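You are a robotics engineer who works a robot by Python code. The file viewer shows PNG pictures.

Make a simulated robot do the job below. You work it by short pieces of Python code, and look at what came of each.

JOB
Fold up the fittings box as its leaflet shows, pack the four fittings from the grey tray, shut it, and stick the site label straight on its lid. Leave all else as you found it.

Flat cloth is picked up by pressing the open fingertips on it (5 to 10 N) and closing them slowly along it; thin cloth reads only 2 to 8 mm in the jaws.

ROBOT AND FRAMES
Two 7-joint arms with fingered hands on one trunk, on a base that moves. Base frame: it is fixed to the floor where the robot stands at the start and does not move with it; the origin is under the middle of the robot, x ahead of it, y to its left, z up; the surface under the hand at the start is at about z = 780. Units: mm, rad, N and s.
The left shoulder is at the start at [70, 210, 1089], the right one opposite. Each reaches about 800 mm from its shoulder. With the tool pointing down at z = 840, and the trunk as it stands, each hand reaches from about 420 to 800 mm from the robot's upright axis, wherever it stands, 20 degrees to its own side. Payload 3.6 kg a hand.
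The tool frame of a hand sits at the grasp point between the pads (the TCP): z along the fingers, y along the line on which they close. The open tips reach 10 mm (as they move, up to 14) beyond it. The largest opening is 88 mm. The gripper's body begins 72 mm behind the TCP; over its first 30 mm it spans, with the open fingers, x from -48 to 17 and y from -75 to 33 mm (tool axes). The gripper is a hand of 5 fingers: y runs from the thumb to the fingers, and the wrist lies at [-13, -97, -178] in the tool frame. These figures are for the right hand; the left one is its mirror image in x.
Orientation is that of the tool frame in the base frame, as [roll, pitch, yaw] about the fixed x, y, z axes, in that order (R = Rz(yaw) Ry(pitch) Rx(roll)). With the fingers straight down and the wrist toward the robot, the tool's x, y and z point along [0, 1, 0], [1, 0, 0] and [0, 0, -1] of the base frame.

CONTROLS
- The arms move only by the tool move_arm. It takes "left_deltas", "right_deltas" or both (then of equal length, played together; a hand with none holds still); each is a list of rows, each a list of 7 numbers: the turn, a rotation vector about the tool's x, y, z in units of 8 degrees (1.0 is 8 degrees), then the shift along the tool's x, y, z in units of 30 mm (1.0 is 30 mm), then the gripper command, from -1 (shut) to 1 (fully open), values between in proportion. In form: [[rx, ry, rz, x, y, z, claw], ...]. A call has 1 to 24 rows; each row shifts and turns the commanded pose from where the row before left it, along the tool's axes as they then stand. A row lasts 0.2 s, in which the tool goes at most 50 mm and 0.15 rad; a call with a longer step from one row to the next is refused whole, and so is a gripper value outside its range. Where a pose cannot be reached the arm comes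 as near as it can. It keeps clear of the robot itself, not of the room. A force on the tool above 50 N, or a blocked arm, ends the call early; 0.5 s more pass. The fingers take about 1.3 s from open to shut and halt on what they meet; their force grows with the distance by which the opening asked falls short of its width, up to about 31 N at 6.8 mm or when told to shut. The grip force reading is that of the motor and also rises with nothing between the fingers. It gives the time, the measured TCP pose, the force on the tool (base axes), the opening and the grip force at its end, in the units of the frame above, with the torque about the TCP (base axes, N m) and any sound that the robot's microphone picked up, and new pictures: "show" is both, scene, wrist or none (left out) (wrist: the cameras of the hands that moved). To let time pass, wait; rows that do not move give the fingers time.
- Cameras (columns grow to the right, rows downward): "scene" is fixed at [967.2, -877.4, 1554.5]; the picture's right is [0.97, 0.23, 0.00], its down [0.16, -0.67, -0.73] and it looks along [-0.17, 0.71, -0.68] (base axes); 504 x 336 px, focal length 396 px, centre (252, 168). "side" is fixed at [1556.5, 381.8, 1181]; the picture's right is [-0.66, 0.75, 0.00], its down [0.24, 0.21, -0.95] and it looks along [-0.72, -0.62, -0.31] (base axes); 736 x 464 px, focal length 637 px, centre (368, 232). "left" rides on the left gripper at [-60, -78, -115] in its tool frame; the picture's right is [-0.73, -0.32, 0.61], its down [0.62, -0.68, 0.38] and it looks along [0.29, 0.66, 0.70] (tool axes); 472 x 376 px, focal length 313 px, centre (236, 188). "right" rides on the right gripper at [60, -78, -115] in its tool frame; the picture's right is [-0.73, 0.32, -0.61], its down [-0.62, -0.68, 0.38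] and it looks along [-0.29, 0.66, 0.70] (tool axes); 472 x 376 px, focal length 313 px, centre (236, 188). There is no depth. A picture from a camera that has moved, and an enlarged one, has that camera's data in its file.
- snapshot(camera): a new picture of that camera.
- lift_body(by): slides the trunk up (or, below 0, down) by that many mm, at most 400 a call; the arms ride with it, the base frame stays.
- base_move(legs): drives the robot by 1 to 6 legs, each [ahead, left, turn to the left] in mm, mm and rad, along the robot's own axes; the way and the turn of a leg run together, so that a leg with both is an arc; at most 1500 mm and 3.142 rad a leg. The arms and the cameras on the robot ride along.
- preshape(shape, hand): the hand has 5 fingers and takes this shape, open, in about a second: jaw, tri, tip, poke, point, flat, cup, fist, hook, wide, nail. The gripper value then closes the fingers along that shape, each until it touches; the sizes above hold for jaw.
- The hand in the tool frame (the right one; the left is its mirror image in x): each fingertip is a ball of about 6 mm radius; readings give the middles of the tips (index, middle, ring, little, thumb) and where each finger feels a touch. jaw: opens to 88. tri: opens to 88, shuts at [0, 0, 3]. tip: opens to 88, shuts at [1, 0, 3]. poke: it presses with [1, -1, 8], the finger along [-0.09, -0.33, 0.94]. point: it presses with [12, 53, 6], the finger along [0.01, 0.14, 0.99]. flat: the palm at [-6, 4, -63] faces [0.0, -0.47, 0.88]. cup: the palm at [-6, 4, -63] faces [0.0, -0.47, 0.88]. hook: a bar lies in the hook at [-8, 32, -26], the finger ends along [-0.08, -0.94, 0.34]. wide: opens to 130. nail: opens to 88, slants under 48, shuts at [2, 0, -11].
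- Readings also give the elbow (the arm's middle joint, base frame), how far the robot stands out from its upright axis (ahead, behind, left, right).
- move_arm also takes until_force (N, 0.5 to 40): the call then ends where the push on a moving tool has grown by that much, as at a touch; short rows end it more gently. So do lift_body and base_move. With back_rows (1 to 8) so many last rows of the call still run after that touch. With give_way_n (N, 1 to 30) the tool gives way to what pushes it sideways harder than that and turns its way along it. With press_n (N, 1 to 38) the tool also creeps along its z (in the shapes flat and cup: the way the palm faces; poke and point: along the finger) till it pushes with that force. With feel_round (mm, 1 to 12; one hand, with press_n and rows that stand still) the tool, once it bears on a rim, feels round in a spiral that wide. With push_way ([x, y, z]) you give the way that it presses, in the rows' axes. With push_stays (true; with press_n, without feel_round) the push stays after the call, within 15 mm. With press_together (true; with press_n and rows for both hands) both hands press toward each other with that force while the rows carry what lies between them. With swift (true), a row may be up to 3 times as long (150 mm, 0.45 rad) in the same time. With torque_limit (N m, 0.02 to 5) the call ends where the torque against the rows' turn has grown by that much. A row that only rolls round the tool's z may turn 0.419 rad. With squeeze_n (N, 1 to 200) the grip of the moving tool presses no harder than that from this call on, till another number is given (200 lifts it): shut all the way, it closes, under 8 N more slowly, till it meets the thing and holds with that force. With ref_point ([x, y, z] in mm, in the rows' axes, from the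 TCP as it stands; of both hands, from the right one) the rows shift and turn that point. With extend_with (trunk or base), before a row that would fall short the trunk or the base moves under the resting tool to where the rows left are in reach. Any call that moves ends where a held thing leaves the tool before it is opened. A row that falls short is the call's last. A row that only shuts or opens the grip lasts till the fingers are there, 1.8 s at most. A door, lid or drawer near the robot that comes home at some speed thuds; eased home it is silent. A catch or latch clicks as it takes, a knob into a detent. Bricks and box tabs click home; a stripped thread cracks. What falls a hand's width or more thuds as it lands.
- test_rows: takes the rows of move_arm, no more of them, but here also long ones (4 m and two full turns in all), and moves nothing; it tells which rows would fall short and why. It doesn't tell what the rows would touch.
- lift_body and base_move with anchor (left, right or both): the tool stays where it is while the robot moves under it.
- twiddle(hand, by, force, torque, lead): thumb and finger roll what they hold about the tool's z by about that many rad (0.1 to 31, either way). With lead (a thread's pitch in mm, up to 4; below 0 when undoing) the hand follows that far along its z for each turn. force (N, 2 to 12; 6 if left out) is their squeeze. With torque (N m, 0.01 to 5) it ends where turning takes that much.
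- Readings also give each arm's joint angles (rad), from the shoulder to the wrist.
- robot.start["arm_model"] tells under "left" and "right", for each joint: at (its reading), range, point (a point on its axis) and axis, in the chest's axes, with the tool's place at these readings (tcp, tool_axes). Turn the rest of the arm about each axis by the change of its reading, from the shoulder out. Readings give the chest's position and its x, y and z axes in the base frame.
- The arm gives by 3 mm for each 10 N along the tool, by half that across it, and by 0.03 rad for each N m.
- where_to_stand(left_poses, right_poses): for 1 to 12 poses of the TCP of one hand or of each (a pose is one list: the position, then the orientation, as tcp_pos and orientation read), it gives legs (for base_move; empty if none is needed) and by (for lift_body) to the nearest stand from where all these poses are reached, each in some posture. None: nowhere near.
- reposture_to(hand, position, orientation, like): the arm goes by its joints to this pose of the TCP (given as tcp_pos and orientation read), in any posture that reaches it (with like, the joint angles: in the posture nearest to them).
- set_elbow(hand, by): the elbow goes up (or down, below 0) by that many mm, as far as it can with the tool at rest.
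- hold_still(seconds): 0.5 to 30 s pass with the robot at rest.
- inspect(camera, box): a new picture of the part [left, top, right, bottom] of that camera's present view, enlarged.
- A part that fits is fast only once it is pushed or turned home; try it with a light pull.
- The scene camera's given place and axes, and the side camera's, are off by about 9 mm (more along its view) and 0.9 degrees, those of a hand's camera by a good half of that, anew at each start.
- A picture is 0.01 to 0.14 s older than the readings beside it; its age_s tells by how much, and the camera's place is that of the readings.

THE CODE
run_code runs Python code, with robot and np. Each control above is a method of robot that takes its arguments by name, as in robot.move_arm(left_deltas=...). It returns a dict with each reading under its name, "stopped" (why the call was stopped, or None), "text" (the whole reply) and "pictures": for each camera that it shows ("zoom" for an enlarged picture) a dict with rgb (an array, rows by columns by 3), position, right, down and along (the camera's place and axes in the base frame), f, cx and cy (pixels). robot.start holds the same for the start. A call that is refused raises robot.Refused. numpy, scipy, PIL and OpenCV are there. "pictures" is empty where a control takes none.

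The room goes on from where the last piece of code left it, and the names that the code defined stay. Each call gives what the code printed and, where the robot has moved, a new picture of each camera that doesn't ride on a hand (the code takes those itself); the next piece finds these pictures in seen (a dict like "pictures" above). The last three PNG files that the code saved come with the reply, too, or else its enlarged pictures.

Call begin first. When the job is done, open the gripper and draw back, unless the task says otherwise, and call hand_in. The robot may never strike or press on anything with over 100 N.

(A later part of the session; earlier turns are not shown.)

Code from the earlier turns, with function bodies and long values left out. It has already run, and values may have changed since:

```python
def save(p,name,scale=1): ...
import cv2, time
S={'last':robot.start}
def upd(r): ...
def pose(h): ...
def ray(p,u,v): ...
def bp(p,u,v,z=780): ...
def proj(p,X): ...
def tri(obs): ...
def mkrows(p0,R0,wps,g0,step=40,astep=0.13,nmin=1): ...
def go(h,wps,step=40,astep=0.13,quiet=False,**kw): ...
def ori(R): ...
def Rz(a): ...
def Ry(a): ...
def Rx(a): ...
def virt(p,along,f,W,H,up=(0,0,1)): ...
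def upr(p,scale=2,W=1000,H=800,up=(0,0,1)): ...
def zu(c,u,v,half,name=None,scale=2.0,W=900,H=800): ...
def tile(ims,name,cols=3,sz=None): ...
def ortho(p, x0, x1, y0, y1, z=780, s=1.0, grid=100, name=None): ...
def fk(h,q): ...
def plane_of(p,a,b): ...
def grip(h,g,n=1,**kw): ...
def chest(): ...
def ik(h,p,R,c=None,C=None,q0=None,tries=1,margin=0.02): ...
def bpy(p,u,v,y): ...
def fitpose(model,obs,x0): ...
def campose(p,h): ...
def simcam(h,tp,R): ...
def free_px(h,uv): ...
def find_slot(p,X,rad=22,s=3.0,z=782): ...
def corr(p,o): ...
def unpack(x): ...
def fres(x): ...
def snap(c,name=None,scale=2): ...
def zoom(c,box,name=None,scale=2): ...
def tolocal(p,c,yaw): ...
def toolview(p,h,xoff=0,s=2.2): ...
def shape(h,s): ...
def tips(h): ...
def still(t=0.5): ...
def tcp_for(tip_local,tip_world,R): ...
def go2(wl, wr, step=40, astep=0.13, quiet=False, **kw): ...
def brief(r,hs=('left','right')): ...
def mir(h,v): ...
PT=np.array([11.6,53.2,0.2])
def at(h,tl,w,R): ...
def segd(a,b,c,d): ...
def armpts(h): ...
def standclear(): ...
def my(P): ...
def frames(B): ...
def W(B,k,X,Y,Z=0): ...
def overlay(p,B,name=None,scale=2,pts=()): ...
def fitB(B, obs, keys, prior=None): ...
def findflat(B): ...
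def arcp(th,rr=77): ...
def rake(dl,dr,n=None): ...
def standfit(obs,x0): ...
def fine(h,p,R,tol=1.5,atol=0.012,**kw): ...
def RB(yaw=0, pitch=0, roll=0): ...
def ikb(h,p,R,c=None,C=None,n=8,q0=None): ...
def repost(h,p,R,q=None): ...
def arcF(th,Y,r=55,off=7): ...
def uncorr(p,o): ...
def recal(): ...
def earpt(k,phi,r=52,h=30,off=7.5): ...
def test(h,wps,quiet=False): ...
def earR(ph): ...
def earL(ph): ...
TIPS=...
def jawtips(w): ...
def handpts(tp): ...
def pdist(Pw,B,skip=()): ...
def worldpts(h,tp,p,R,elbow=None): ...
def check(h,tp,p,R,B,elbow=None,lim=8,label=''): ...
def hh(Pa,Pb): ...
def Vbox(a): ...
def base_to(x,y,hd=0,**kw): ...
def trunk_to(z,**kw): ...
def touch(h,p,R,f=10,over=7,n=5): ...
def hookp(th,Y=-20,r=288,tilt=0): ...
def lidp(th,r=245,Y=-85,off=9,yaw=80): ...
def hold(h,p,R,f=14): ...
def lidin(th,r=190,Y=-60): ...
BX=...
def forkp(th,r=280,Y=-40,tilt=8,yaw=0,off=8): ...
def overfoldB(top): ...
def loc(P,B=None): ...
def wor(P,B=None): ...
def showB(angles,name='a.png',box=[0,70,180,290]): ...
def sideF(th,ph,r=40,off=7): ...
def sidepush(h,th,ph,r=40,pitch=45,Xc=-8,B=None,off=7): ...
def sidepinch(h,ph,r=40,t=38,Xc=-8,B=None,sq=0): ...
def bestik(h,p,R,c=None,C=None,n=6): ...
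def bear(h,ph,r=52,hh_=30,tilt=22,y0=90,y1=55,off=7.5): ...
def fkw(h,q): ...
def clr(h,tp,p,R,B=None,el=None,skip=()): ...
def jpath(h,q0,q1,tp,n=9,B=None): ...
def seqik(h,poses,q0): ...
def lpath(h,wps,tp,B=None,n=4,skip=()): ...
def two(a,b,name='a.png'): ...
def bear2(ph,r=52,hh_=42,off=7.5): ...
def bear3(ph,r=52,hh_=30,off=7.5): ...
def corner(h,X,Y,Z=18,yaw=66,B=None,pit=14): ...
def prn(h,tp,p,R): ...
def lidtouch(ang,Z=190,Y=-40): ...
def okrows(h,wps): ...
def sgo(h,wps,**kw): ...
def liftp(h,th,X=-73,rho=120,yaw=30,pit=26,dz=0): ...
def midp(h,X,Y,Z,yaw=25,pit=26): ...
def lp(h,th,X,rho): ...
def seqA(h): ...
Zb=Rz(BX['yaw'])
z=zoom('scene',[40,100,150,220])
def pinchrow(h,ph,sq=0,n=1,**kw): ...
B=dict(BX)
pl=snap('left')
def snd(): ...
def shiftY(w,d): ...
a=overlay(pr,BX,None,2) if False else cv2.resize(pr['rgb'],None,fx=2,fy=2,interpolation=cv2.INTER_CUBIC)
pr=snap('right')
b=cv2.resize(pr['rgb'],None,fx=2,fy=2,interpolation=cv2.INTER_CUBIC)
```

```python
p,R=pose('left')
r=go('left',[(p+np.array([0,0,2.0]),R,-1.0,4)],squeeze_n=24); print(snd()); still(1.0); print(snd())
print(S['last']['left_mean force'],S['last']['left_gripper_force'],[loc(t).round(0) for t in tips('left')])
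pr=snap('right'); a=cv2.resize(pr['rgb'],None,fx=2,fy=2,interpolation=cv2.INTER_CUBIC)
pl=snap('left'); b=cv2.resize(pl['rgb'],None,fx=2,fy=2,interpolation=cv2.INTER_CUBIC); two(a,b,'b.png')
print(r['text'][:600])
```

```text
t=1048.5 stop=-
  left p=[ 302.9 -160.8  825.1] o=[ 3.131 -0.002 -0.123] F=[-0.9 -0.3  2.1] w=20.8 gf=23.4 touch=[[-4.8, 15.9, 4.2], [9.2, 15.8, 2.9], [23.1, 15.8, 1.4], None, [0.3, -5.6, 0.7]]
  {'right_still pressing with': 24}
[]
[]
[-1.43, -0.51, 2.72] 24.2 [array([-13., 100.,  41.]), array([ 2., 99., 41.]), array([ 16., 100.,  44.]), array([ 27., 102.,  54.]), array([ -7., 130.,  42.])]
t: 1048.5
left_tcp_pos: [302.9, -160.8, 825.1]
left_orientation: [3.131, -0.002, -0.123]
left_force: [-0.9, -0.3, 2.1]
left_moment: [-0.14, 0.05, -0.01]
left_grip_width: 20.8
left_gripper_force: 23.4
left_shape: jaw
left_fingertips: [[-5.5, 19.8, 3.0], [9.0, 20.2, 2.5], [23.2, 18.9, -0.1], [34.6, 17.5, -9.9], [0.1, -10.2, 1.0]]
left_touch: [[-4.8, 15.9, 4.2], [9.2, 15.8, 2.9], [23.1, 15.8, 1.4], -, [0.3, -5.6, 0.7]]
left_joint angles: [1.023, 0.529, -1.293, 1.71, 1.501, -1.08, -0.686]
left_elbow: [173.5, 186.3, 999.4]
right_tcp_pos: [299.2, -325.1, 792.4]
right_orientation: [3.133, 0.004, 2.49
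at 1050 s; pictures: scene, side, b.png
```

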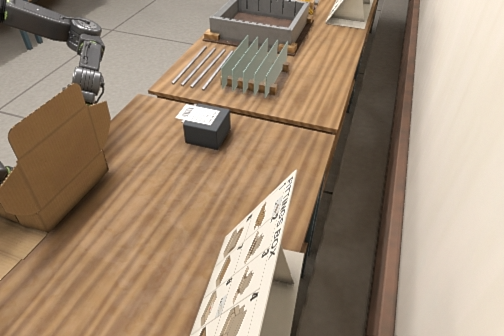

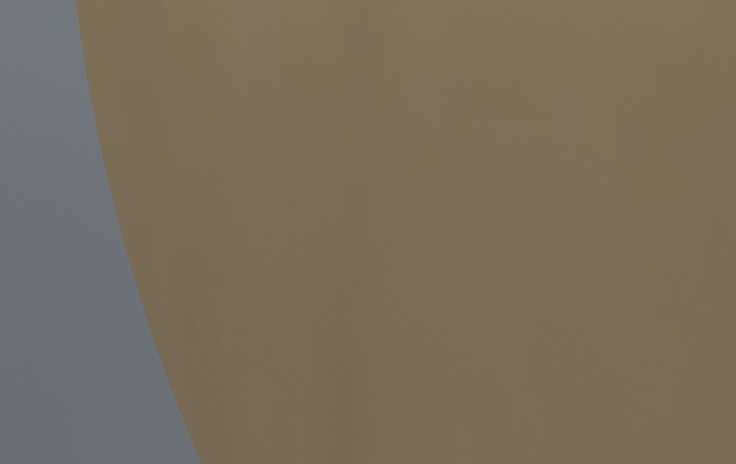

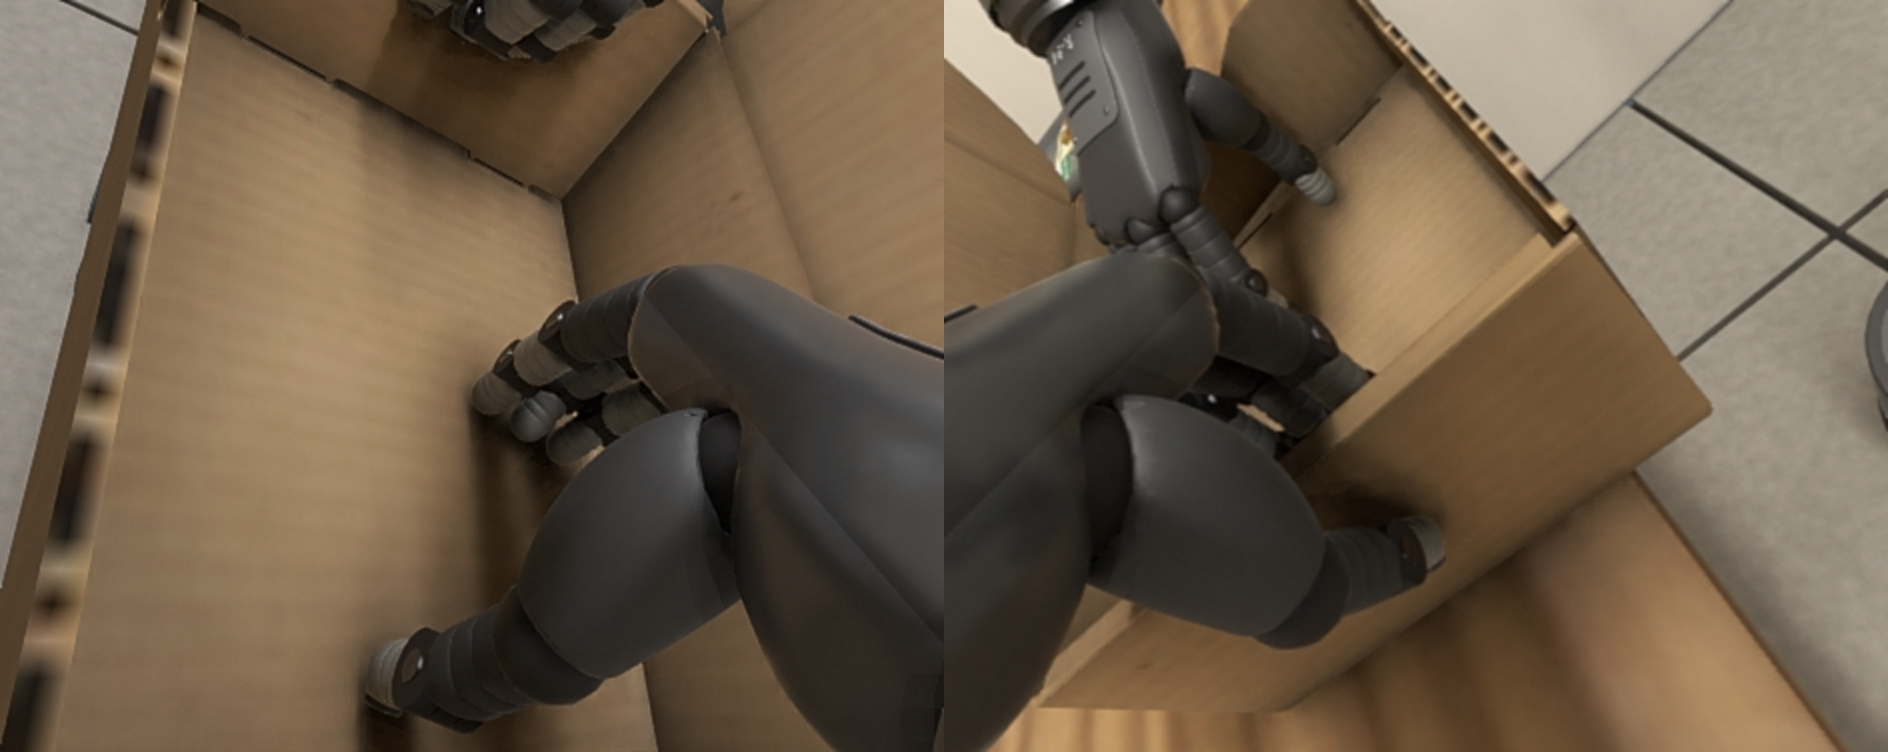

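```python
z1=zoom('right',[105,5,190,65]); z2=zoom('right',[215,55,300,115]); z3=zoom('left',[270,85,350,145]); z4=zoom('right',[320,0,390,45])
f=lambda z: cv2.resize(z['rgb'],None,fx=2,fy=2,interpolation=cv2.INTER_CUBIC)
def gam(im,g=0.6): return (255*(im/255.)**g).astype(np.uint8)
two(gam(f(z1)),gam(f(z2)),'a.png'); two(gam(f(z3)),gam(f(z4)),'b.png')
```

```text
at 1050 s; pictures: a.png, b.png
```

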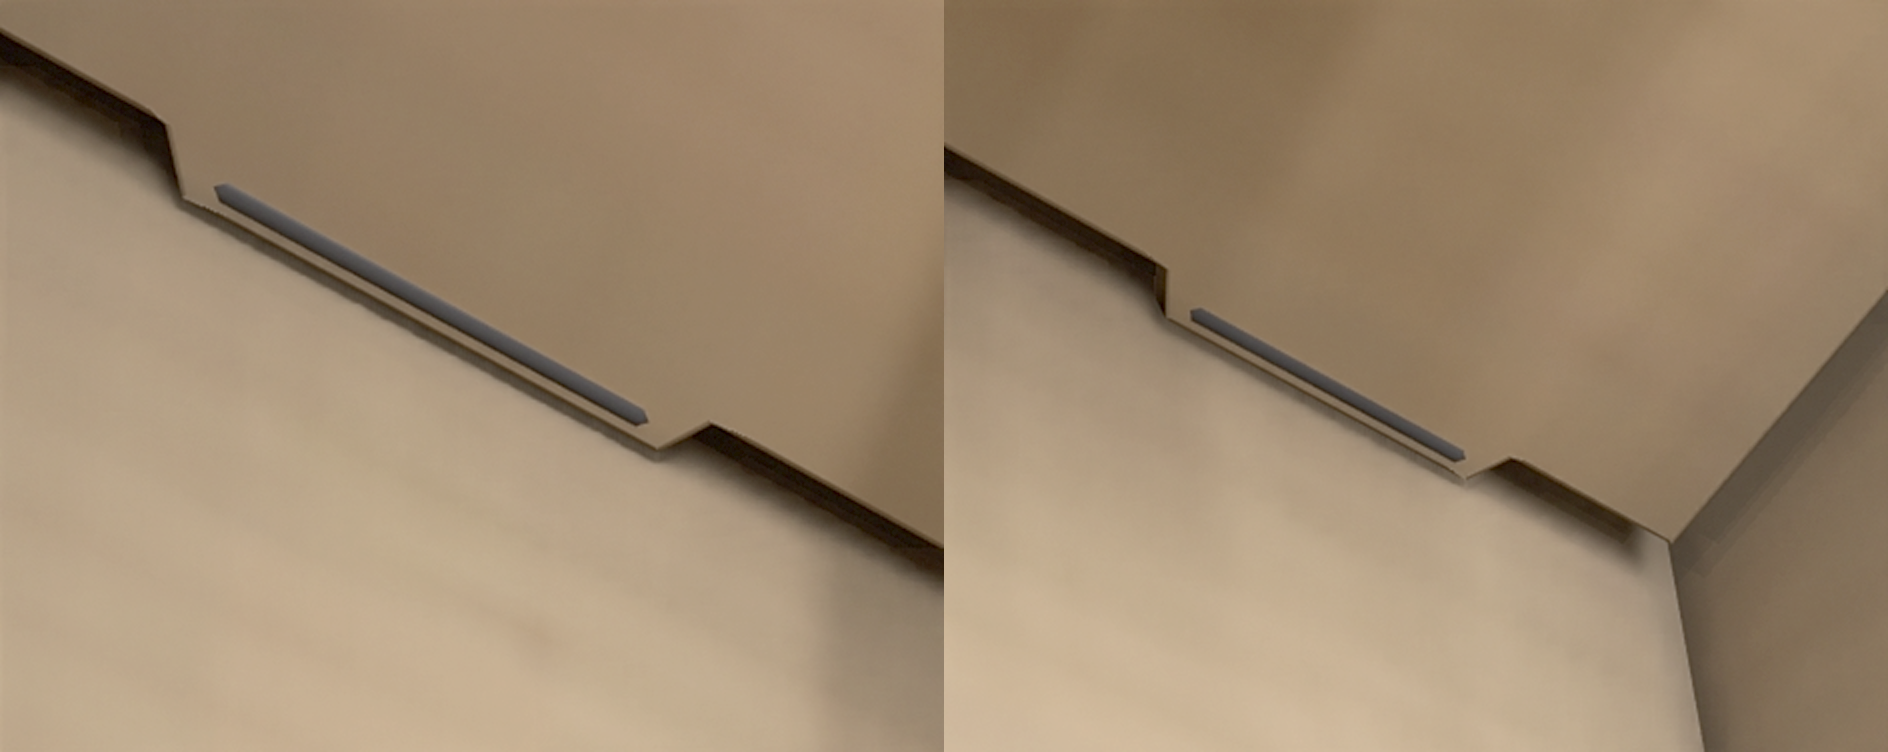

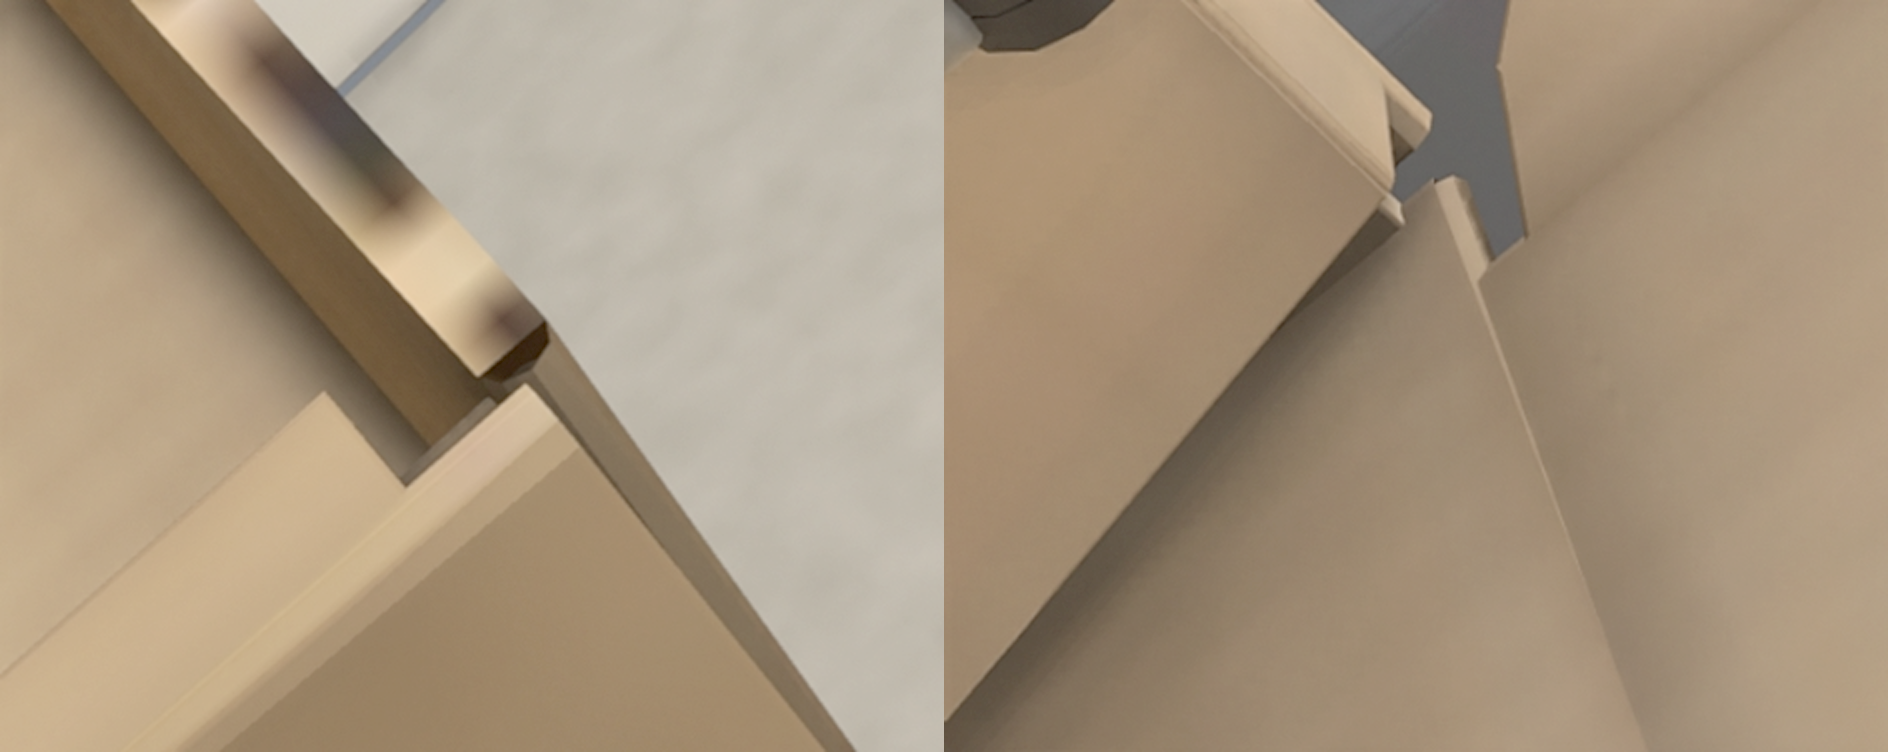

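```python
p,R=pose('left')
for pit,dz in ((4,1.0),(8,2.0)):
    r=go('left',[(p+np.array([0,0,dz]),RB(-90,pit,0),-1.0,3)],squeeze_n=30); print(snd()); still(0.7); print(snd())
    print(S['last']['left_mean force'],S['last']['left_gripper_force'],[loc(t).round(0) for t in tips('left')])
pr=snap('right'); a=cv2.resize(pr['rgb'],None,fx=2,fy=2,interpolation=cv2.INTER_CUBIC)
z4=zoom('right',[320,0,390,45]); two(a,gam(f(z4)),'b.png')
```

```text
t=1051.2 stop=-
  left p=[ 302.5 -160.   824.8] o=[ 3.082 -0.001 -0.12 ] F=[ 0.4 -2.3 -0.4] w=18.6 gf=30.1 touch=[[-4.5, 15.4, 4.6], [9.5, 14.8, 2.9], [22.7, 15.2, 1.3], [36.5, 12.2, -10.6], [-0.5, -5.4, 1.1]]
  {'right_still pressing with': 24}
[]
[]
[1.08, -3.1, -0.29] 30.3 [array([-14., 102.,  40.]), array([  2., 101.,  43.]), array([ 15., 101.,  45.]), array([ 27., 105.,  54.]), array([ -8., 129.,  41.])]
t=1052.8 stop=-
  left p=[ 302.5 -159.3  824.9] o=[ 3.005  0.002 -0.116] F=[-1.5  0.  -5.5] w=16.8 gf=29.5 touch=[[-6.8, 13.5, 3.8], [8.9, 14.4, 3.0], [23.3, 14.2, -0.6], [35.4, 12.8, -10.5], [-1.7, -4.9, 1.0]]
  {'right_still pressing with': 24}
[]
[]
[-0.62, 2.75, -5.81] 30.3 [array([-15., 106.,  42.]), array([  1., 105.,  45.]), array([ 14., 106.,  47.]), array([ 27., 106.,  57.]), array([ -9., 129.,  41.])]
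at 1054 s; pictures: scene, side, b.png
```

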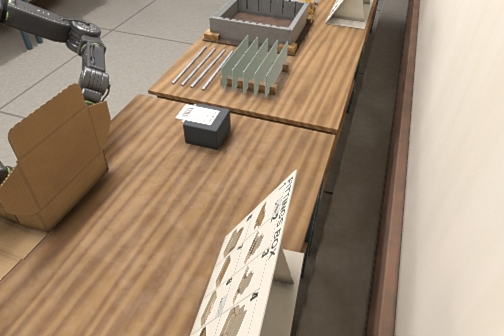

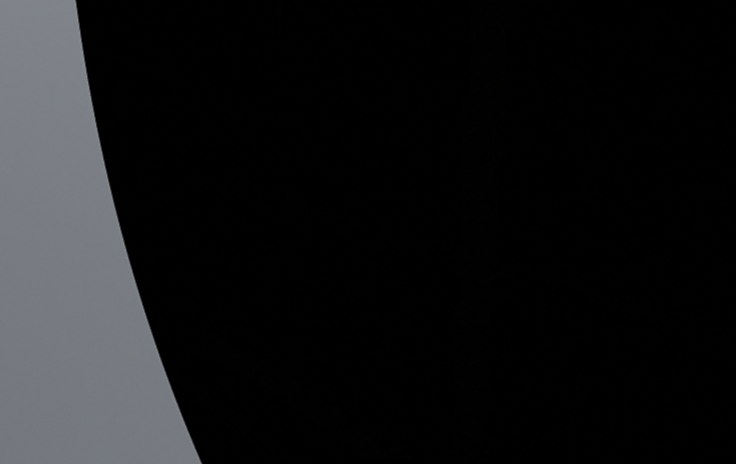

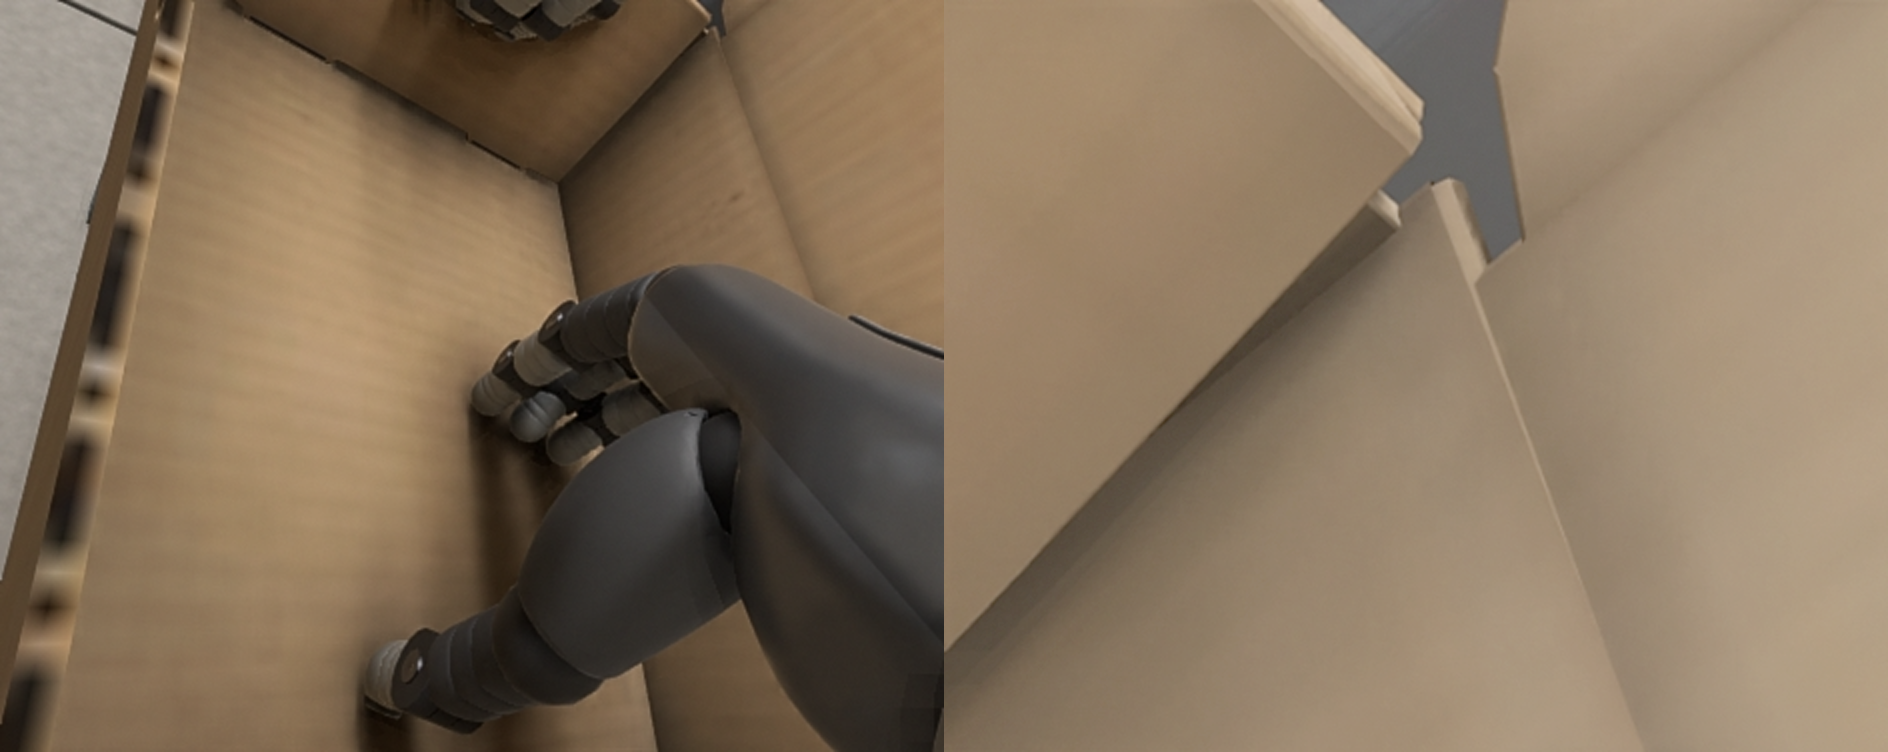

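```python
p,R=pose('left')
r=go('left',[(p+Zb@np.array([0,1.5,-0.5]),RB(-90,12,0),-1.0,3)],squeeze_n=30); print(snd()); still(0.7); print(snd())
print(S['last']['left_mean force'],S['last']['left_gripper_force'],[loc(t).round(0) for t in tips('left')])
pr=snap('right'); a=cv2.resize(pr['rgb'],None,fx=2,fy=2,interpolation=cv2.INTER_CUBIC)
z2=zoom('right',[210,35,295,95]); two(a,gam(f(z2)),'b.png')
```

```text
t=1055.1 stop=-
  left p=[ 302.6 -157.   823.8] o=[ 2.933  0.    -0.122] F=[-2.2  3.1 -4.9] w=17.1 gf=29.6 touch=[[-1.0, 11.4, 1.8], [7.9, 12.2, 1.4], [22.7, 11.5, -0.5], [34.7, 11.8, -9.6], [-0.1, -4.0, 1.0]]
  {'right_still pressing with': 24}
[]
[]
[-1.02, 3.55, -4.03] 29.8 [array([-11., 108.,  44.]), array([  2., 107.,  46.]), array([ 16., 108.,  48.]), array([ 28., 109.,  57.]), array([ -7., 129.,  41.])]
at 1056 s; pictures: scene, side, b.png
```

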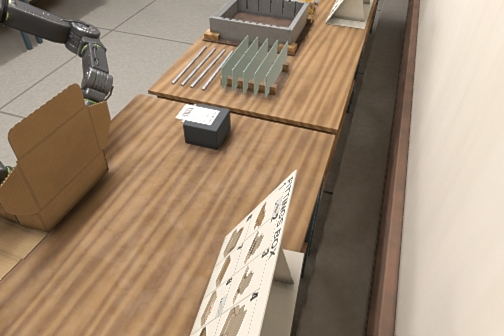

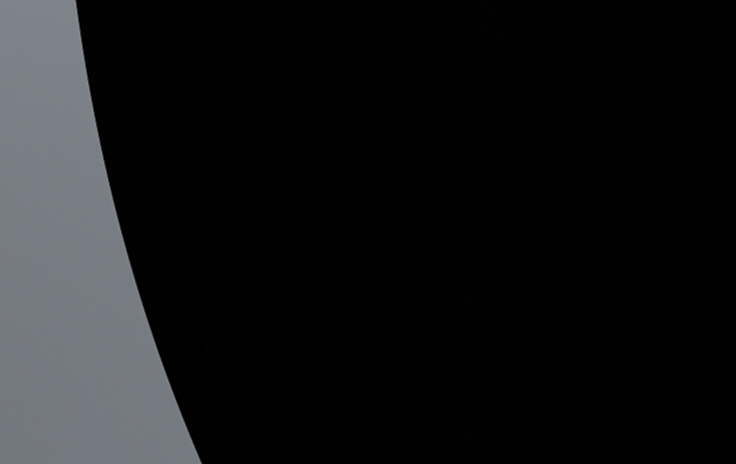

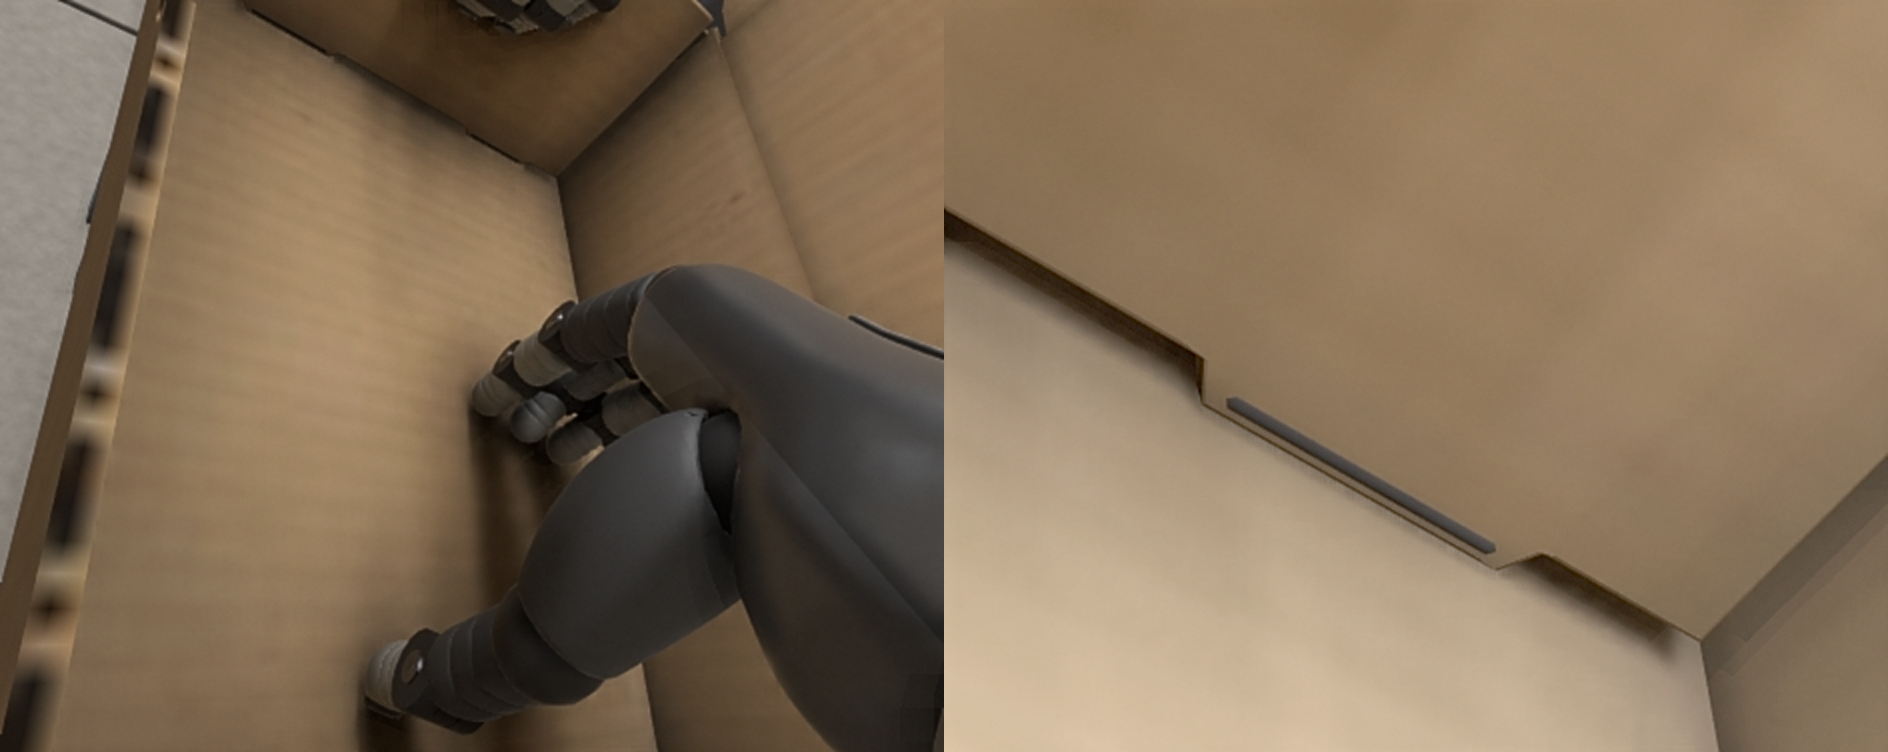

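```python
for u,v in ((234,66),(261.5,82),(123,3),(166,28)):
    print(loc(bp(pr,u,v,782.5)).round(1))
BX['SL']=90; BX['sL']=80; BX['IL']=93
p,R=pose('left')
r=go('left',[(p+Zb@np.array([0,0.7,-1.5]),R,-1.0,2)]); still(0.5); print(S['last']['left_mean force'])
def pushin(h,Y,X=15,Z=14,yaw=82,pit=15):
    s=1 if h=='left' else -1; R=RB(-s*yaw,pit,0)
    return wor([X,-s*Y,Z])-R@(PT*np.array([-s,1,1])),R
PL=worldpts('left',np.array(S['last']['left_fingertips'])*np.array([-1,1,1]),*pose('left'),np.array(S['last']['left_elbow']))
for Y,Z in ((40,60),(70,20),(100,14),(110,14)):
    p,R=pushin('right',Y,Z=Z); check('right',TIPS['point'],p,R,BX,lim=15,label=str(Y)); print(hh(worldpts('right',TIPS['point'],p,R),PL),ikb('right',p,R,n=3)[0])
print(S['last']['right_joint angles'])
```

```text
[ 32.7 106.    1. ]
[ 60.9 105.1   1. ]
[-51.9 107.3   1. ]
[-23.6 106.3   1. ]
t=1056.3 stop=-
  left p=[ 304.1 -157.6  824.9] o=[ 2.933  0.    -0.122] F=[-1.8  3.7 -2.8] w=15.2 gf=29.9 touch=[[-4.1, 11.2, 3.0], [8.8, 12.4, 1.4], [22.4, 12.5, -0.4], [34.8, 12.8, -11.5], [-0.8, -3.3, 0.1]]
  {'right_still pressing with': 24}
[-0.54, 1.03, -1.93]
40 right 
(39, 0, 11) (0.0, 0.64, array([ 0.708,  1.009, -1.022,  1.871,  1.742, -0.77 , -0.849]), array([  63.017, -613.633, 1010.709]))
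70 right base{0: 13} F{30: 12}
(23, 10, 11) (0.0, 0.72, array([ 0.856,  0.94 , -1.31 ,  1.791,  1.765, -0.597, -0.873]), array([  90.206, -598.144, 1012.952]))
100 right base{0: 7} F{30: 8} IL{0: 2, 10: 6} table{0: 9}
(1, 10, 12) (0.0, 0.74, array([ 0.869,  0.86 , -1.335,  1.769,  1.667, -0.577, -0.773]), array([ 105.037, -580.992, 1002.941]))
110 right base{0: 7} F{30: 8} eBL{0: 5, 10: 8} SL{0: 6, 10: 9} IL{0: -6, 10: -4} table{0: 9}
(-6, 10, 2) (0.0, 0.75, array([ 0.758,  0.809, -1.183,  1.764,  1.562, -0.662, -0.731]), array([  98.402, -570.469,  980.543]))
[0.953, 1.098, -1.424, 2.035, 1.089, -0.681, 0.068]
at 1057 s; pictures: scene, side
```

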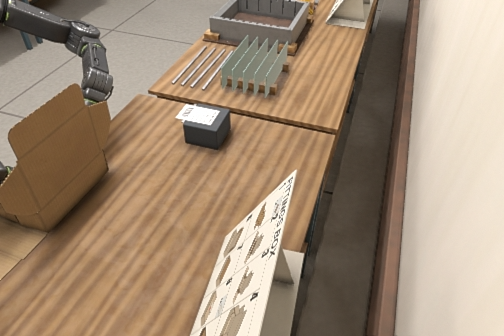

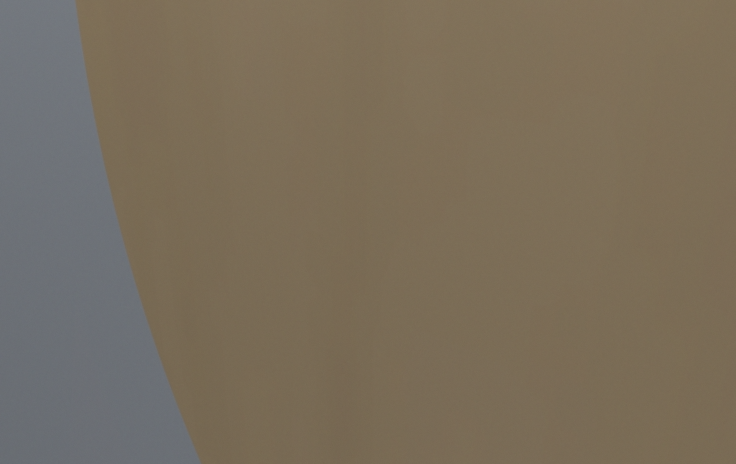

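```python
res=[]
for X in (-50,-40,-30,-20,0,20,40,50,58):
    for yaw in (45,60,75,90):
        for pit in (8,15,22,28):
            p,R=pushin('right',110,X=X,Z=12,yaw=yaw,pit=pit)
            P=worldpts('right',TIPS['point'],p,R); d1=hh(P,PL)[0]
            D=pdist(P,BX,('IL','SL','eBL','eFL','sL')); nt=P[:,4]!=0
            d2=min(float(D[k].min()) if k!='base' else float(D[k][nt].min())+3 for k in D)
            res.append((round(min(d1,d2),1),X,yaw,pit,d1,round(d2,1)))
res.sort(reverse=True); print(res[:14])
print([loc(t).round(0) for t in tips('left')])
print(np.array([loc(x) for x in PL[np.isin(PL[:,4],(10,11,12)),:3]]).round(0)[:12])
```

```text
[(8.6, -50, 90, 15, 15, 8.6), (7.4, -40, 75, 8, 13, 7.4), (7, -30, 75, 15, 7, 12.8), (7, -50, 90, 8, 7, 17.5), (5, -30, 75, 8, 5, 17.4), (4.6, 58, 45, 15, 7, 4.6), (4.6, -40, 75, 15, 16, 4.6), (4, 58, 45, 8, 4, 6.9), (4, 50, 45, 15, 4, 10.5), (4, -40, 90, 8, 4, 18.4), (3, -30, 90, 8, 3, 17.7), (1.8, -40, 90, 15, 11, 1.8), (1.1, 50, 60, 8, 8, 1.1), (1, 40, 60, 8, 1, 11.1)]
[array([-11., 107.,  43.]), array([  2., 107.,  45.]), array([ 15., 107.,  46.]), array([ 28., 109.,  57.]), array([ -7., 129.,  40.])]
[[-16. 115. 111.]
 [-14. 104.  93.]
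 [-13.  94.  75.]
 [-13.  94.  75.]
 [-12.  98.  65.]
 [-11. 103.  54.]
 [  1. 112. 111.]
 [  1. 101.  93.]
 [  1.  89.  75.]
 [  1.  89.  75.]
 [  1.  95.  65.]
 [  2. 101.  55.]]
at 1057 s; pictures: none, as the robot has not moved
```

```python
kw=dict(X=-34,yaw=75,pit=13)
p,R=pose('right')
r=go('right',[(p+np.array([0,0,8]),R)],step=3,quiet=True); r=go('right',[(p+Zb@np.array([-10,0,55]),R)],quiet=True)
print(S['last']['left_force'])
shape('right','point')
wr=[pushin('right',40,Z=55,**kw),pushin('right',75,Z=22,**kw),pushin('right',92,Z=12,**kw)]
lpath('right',wr,TIPS['point'],skip=('base',)); print([hh(worldpts('right',TIPS['point'],*w),PL) for w in wr+[pushin('right',110,Z=12,**kw)]])
check('right',TIPS['point'],*pushin('right',110,Z=12,**kw),BX,lim=15)
print(okrows('right',wr+[pushin('right',112,Z=12,**kw)]))
```

```text
[-1.3, -0.6, -0.4]
[('F', 16, 14, 50), ('F', 12, 14, 17), ('IL', 10, 0, 7)]
[(46, 10, 10), (24, 10, 10), (17, 10, 10), (10, 10, 10)]
 right base{0: 5} F{14: 12, 22: 13} eFL{0: 5, 10: 7} SL{0: 6, 10: 8} IL{0: -6, 10: -4} table{0: 7}
(True, 'every row is in reach\nright fingertips at the last pose, as now bent (base frame): [[276.0, -161.0, 796.0], [268.0, -235.0, 823.0], [279.0, -243.0, 827.0], [288.0, -247.0, 828.0], [261.0, -191.0, 810.0]]')
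at 1061 s; pictures: scene, side
```

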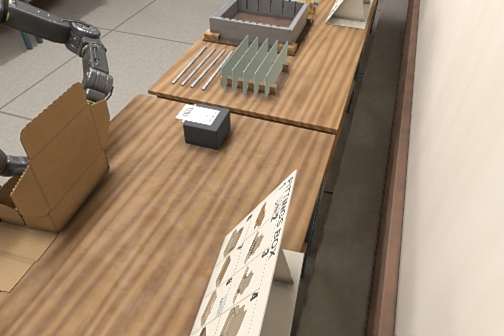

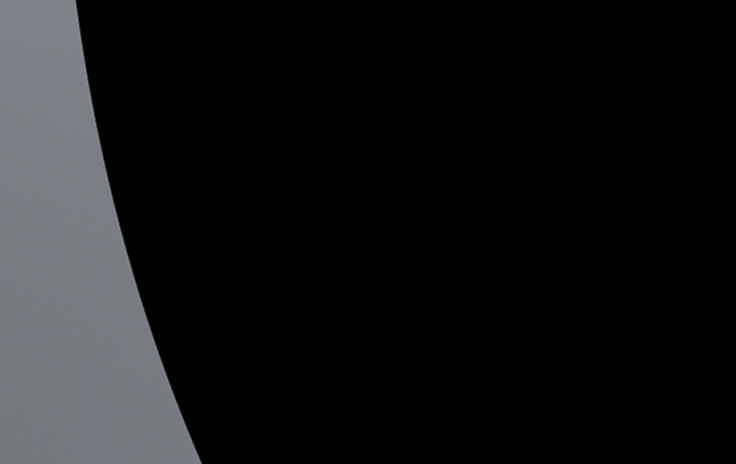

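```python
z=zoom('scene',[0,70,180,300]); a=overlay(z,BX,None,2)
pl=snap('left'); pr=snap('right'); b=overlay(pr,BX,None,2); two(a,b,'a.png'); overlay(pl,BX,'b.png',2)
```

```text
at 1061 s; pictures: a.png, b.png
```

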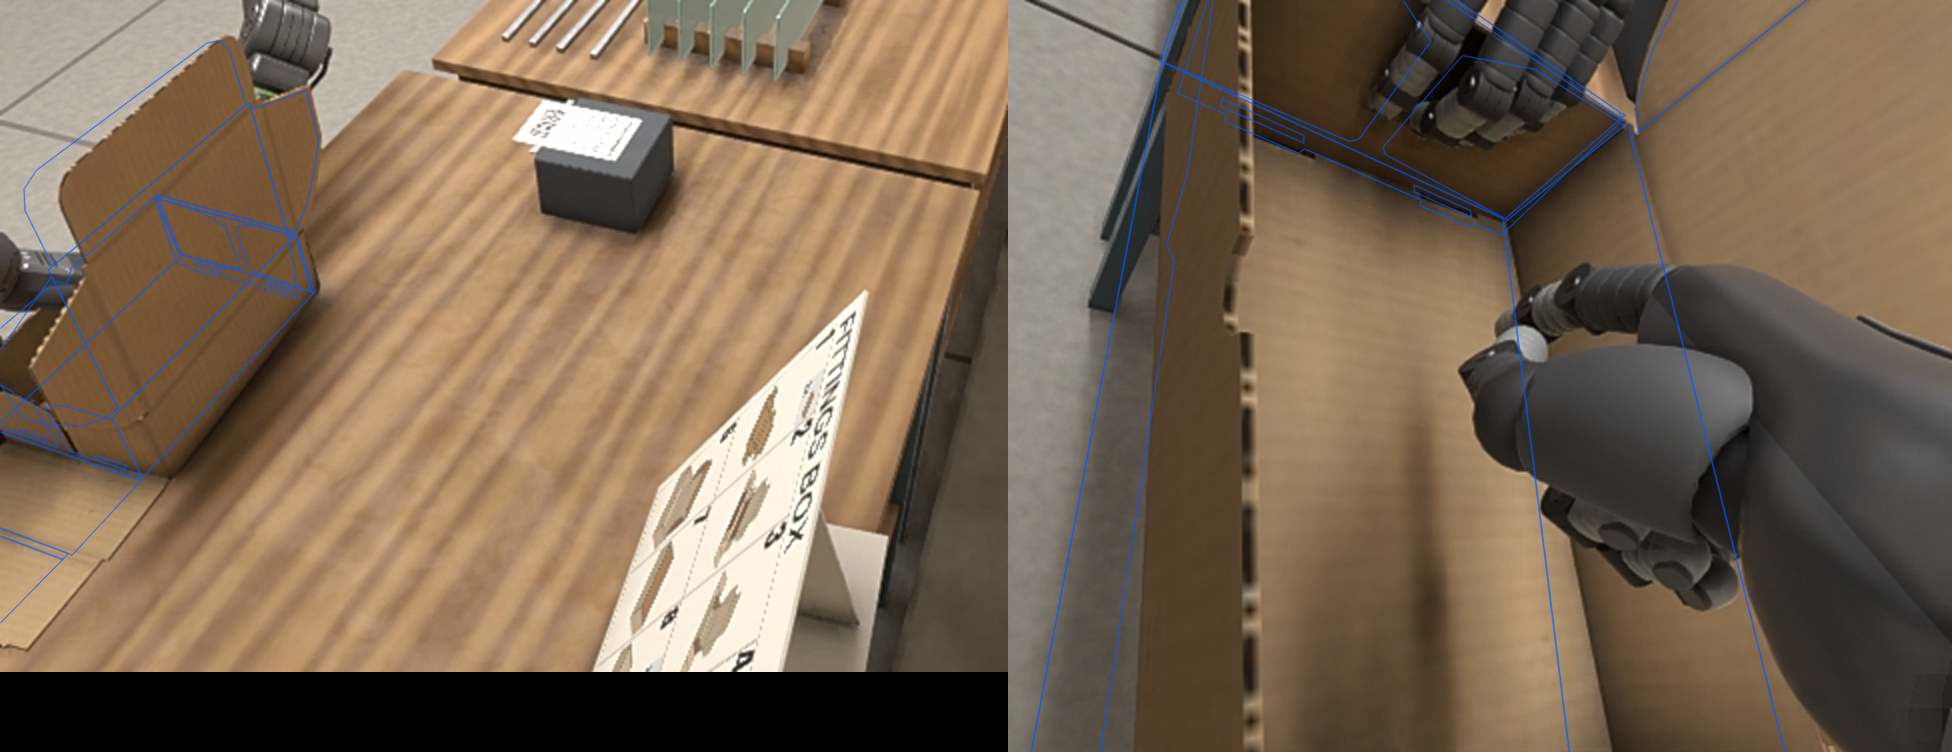

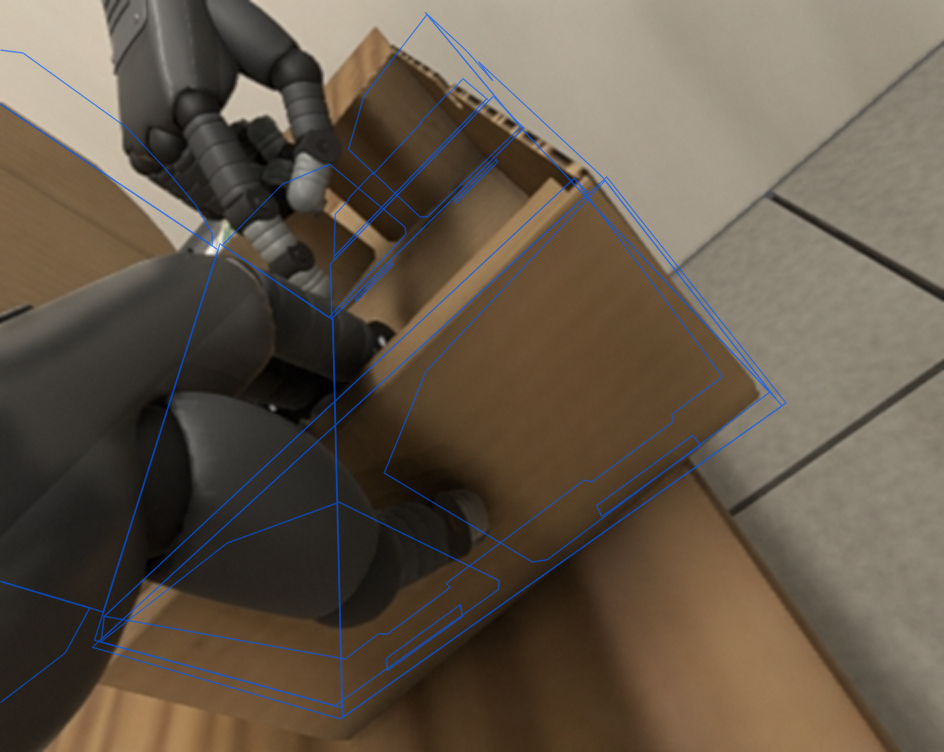

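```python
obs=[(z,'base',(80,-123),(169/2,478/2)),(z,'SR',(80,-201),(107/2,560/2)),(z,'IR',(73,-283),(25/2,649/2)),(z,'base',(80,124),(319/2,291/2)),
     (pl,'base',(-80,124.5),(760/2,398/2)),(pl,'base',(80,124.5),(350/2,738/2))]
o=fitB(BX,obs,['x','y','yaw']); BX.update(o); Zb=Rz(BX['yaw'])
a=overlay(z,BX,None,2); b=overlay(pr,BX,None,2); two(a,b,'a.png')
print([loc(t).round(0) for t in tips('left')])
```

```text
{'x': 307.7, 'y': -282.9, 'yaw': -2.0} res mm [-1.9  3.6 -0.5 -0.8  1.2 -0.9  0.3 -2.4  0.9 -2.2 -3.5  1.2]
[array([-16., 112.,  42.]), array([  1., 112.,  44.]), array([ 13., 111.,  46.]), array([ 28., 111.,  55.]), array([ -8., 128.,  41.])]
at 1061 s; pictures: a.png
```

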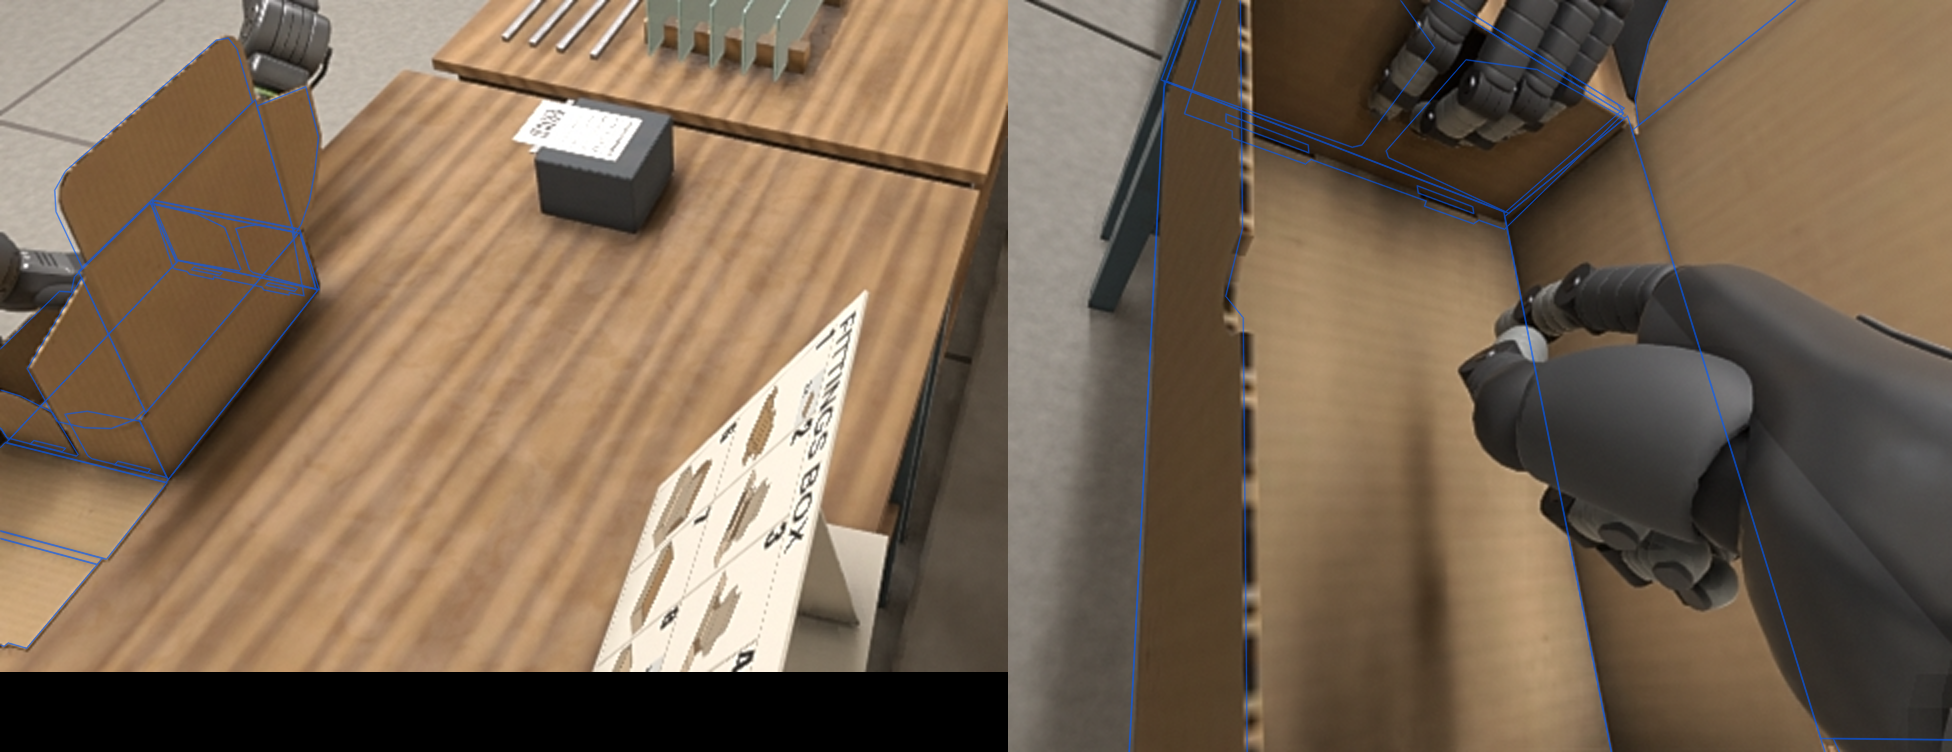

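```python
z2=zoom('right',[185,80,265,130]); z1=zoom('right',[110,50,190,100]); two(gam(f(z1)),gam(f(z2)),'b.png')
print(S['last']['text'][:900])
```

```text
t: 1060.8
left_tcp_pos: [304.8, -158.0, 823.6]
left_orientation: [2.934, 0.002, -0.118]
left_force: [0.1, -0.4, -0.3]
left_moment: [0.05, -0.04, 0.01]
left_grip_width: 11.4
left_gripper_force: 30.2
left_shape: jaw
left_fingertips: [[-7.6, 13.4, 2.7], [9.7, 12.5, 0.7], [21.8, 12.9, -1.1], [36.0, 13.1, -10.8], [-0.9, -3.0, 0.2]]
left_touch: [[-8.1, 10.5, 2.0], [8.9, 8.2, 1.1], [21.8, 9.0, -2.3], [36.5, 8.9, -11.7], [0.5, -0.5, 0.7]]
left_joint angles: [0.909, 0.592, -1.196, 1.7, 1.655, -0.984, -0.88]
left_elbow: [149.6, 203.1, 981.8]
right_tcp_pos: [288.0, -324.2, 844.4]
right_orientation: [3.14, 0.004, 2.499]
right_force: [0.1, 0.1, 0.5]
right_moment: [0.02, 0.01, 0.01]
right_grip_width: 0.5
right_gripper_force: 0.0
right_shape: point
right_fingertips: [[11.7, 57.0, -2.7], [-8.6, -7.2, -43.6], [-20.9, -8.9, -48.8], [-30.7, -8.9, -48.3], [16.2, 28.3, -22.2]]
right_joint angles: [1.021, 1.1
at 1061 s; pictures: b.png
```

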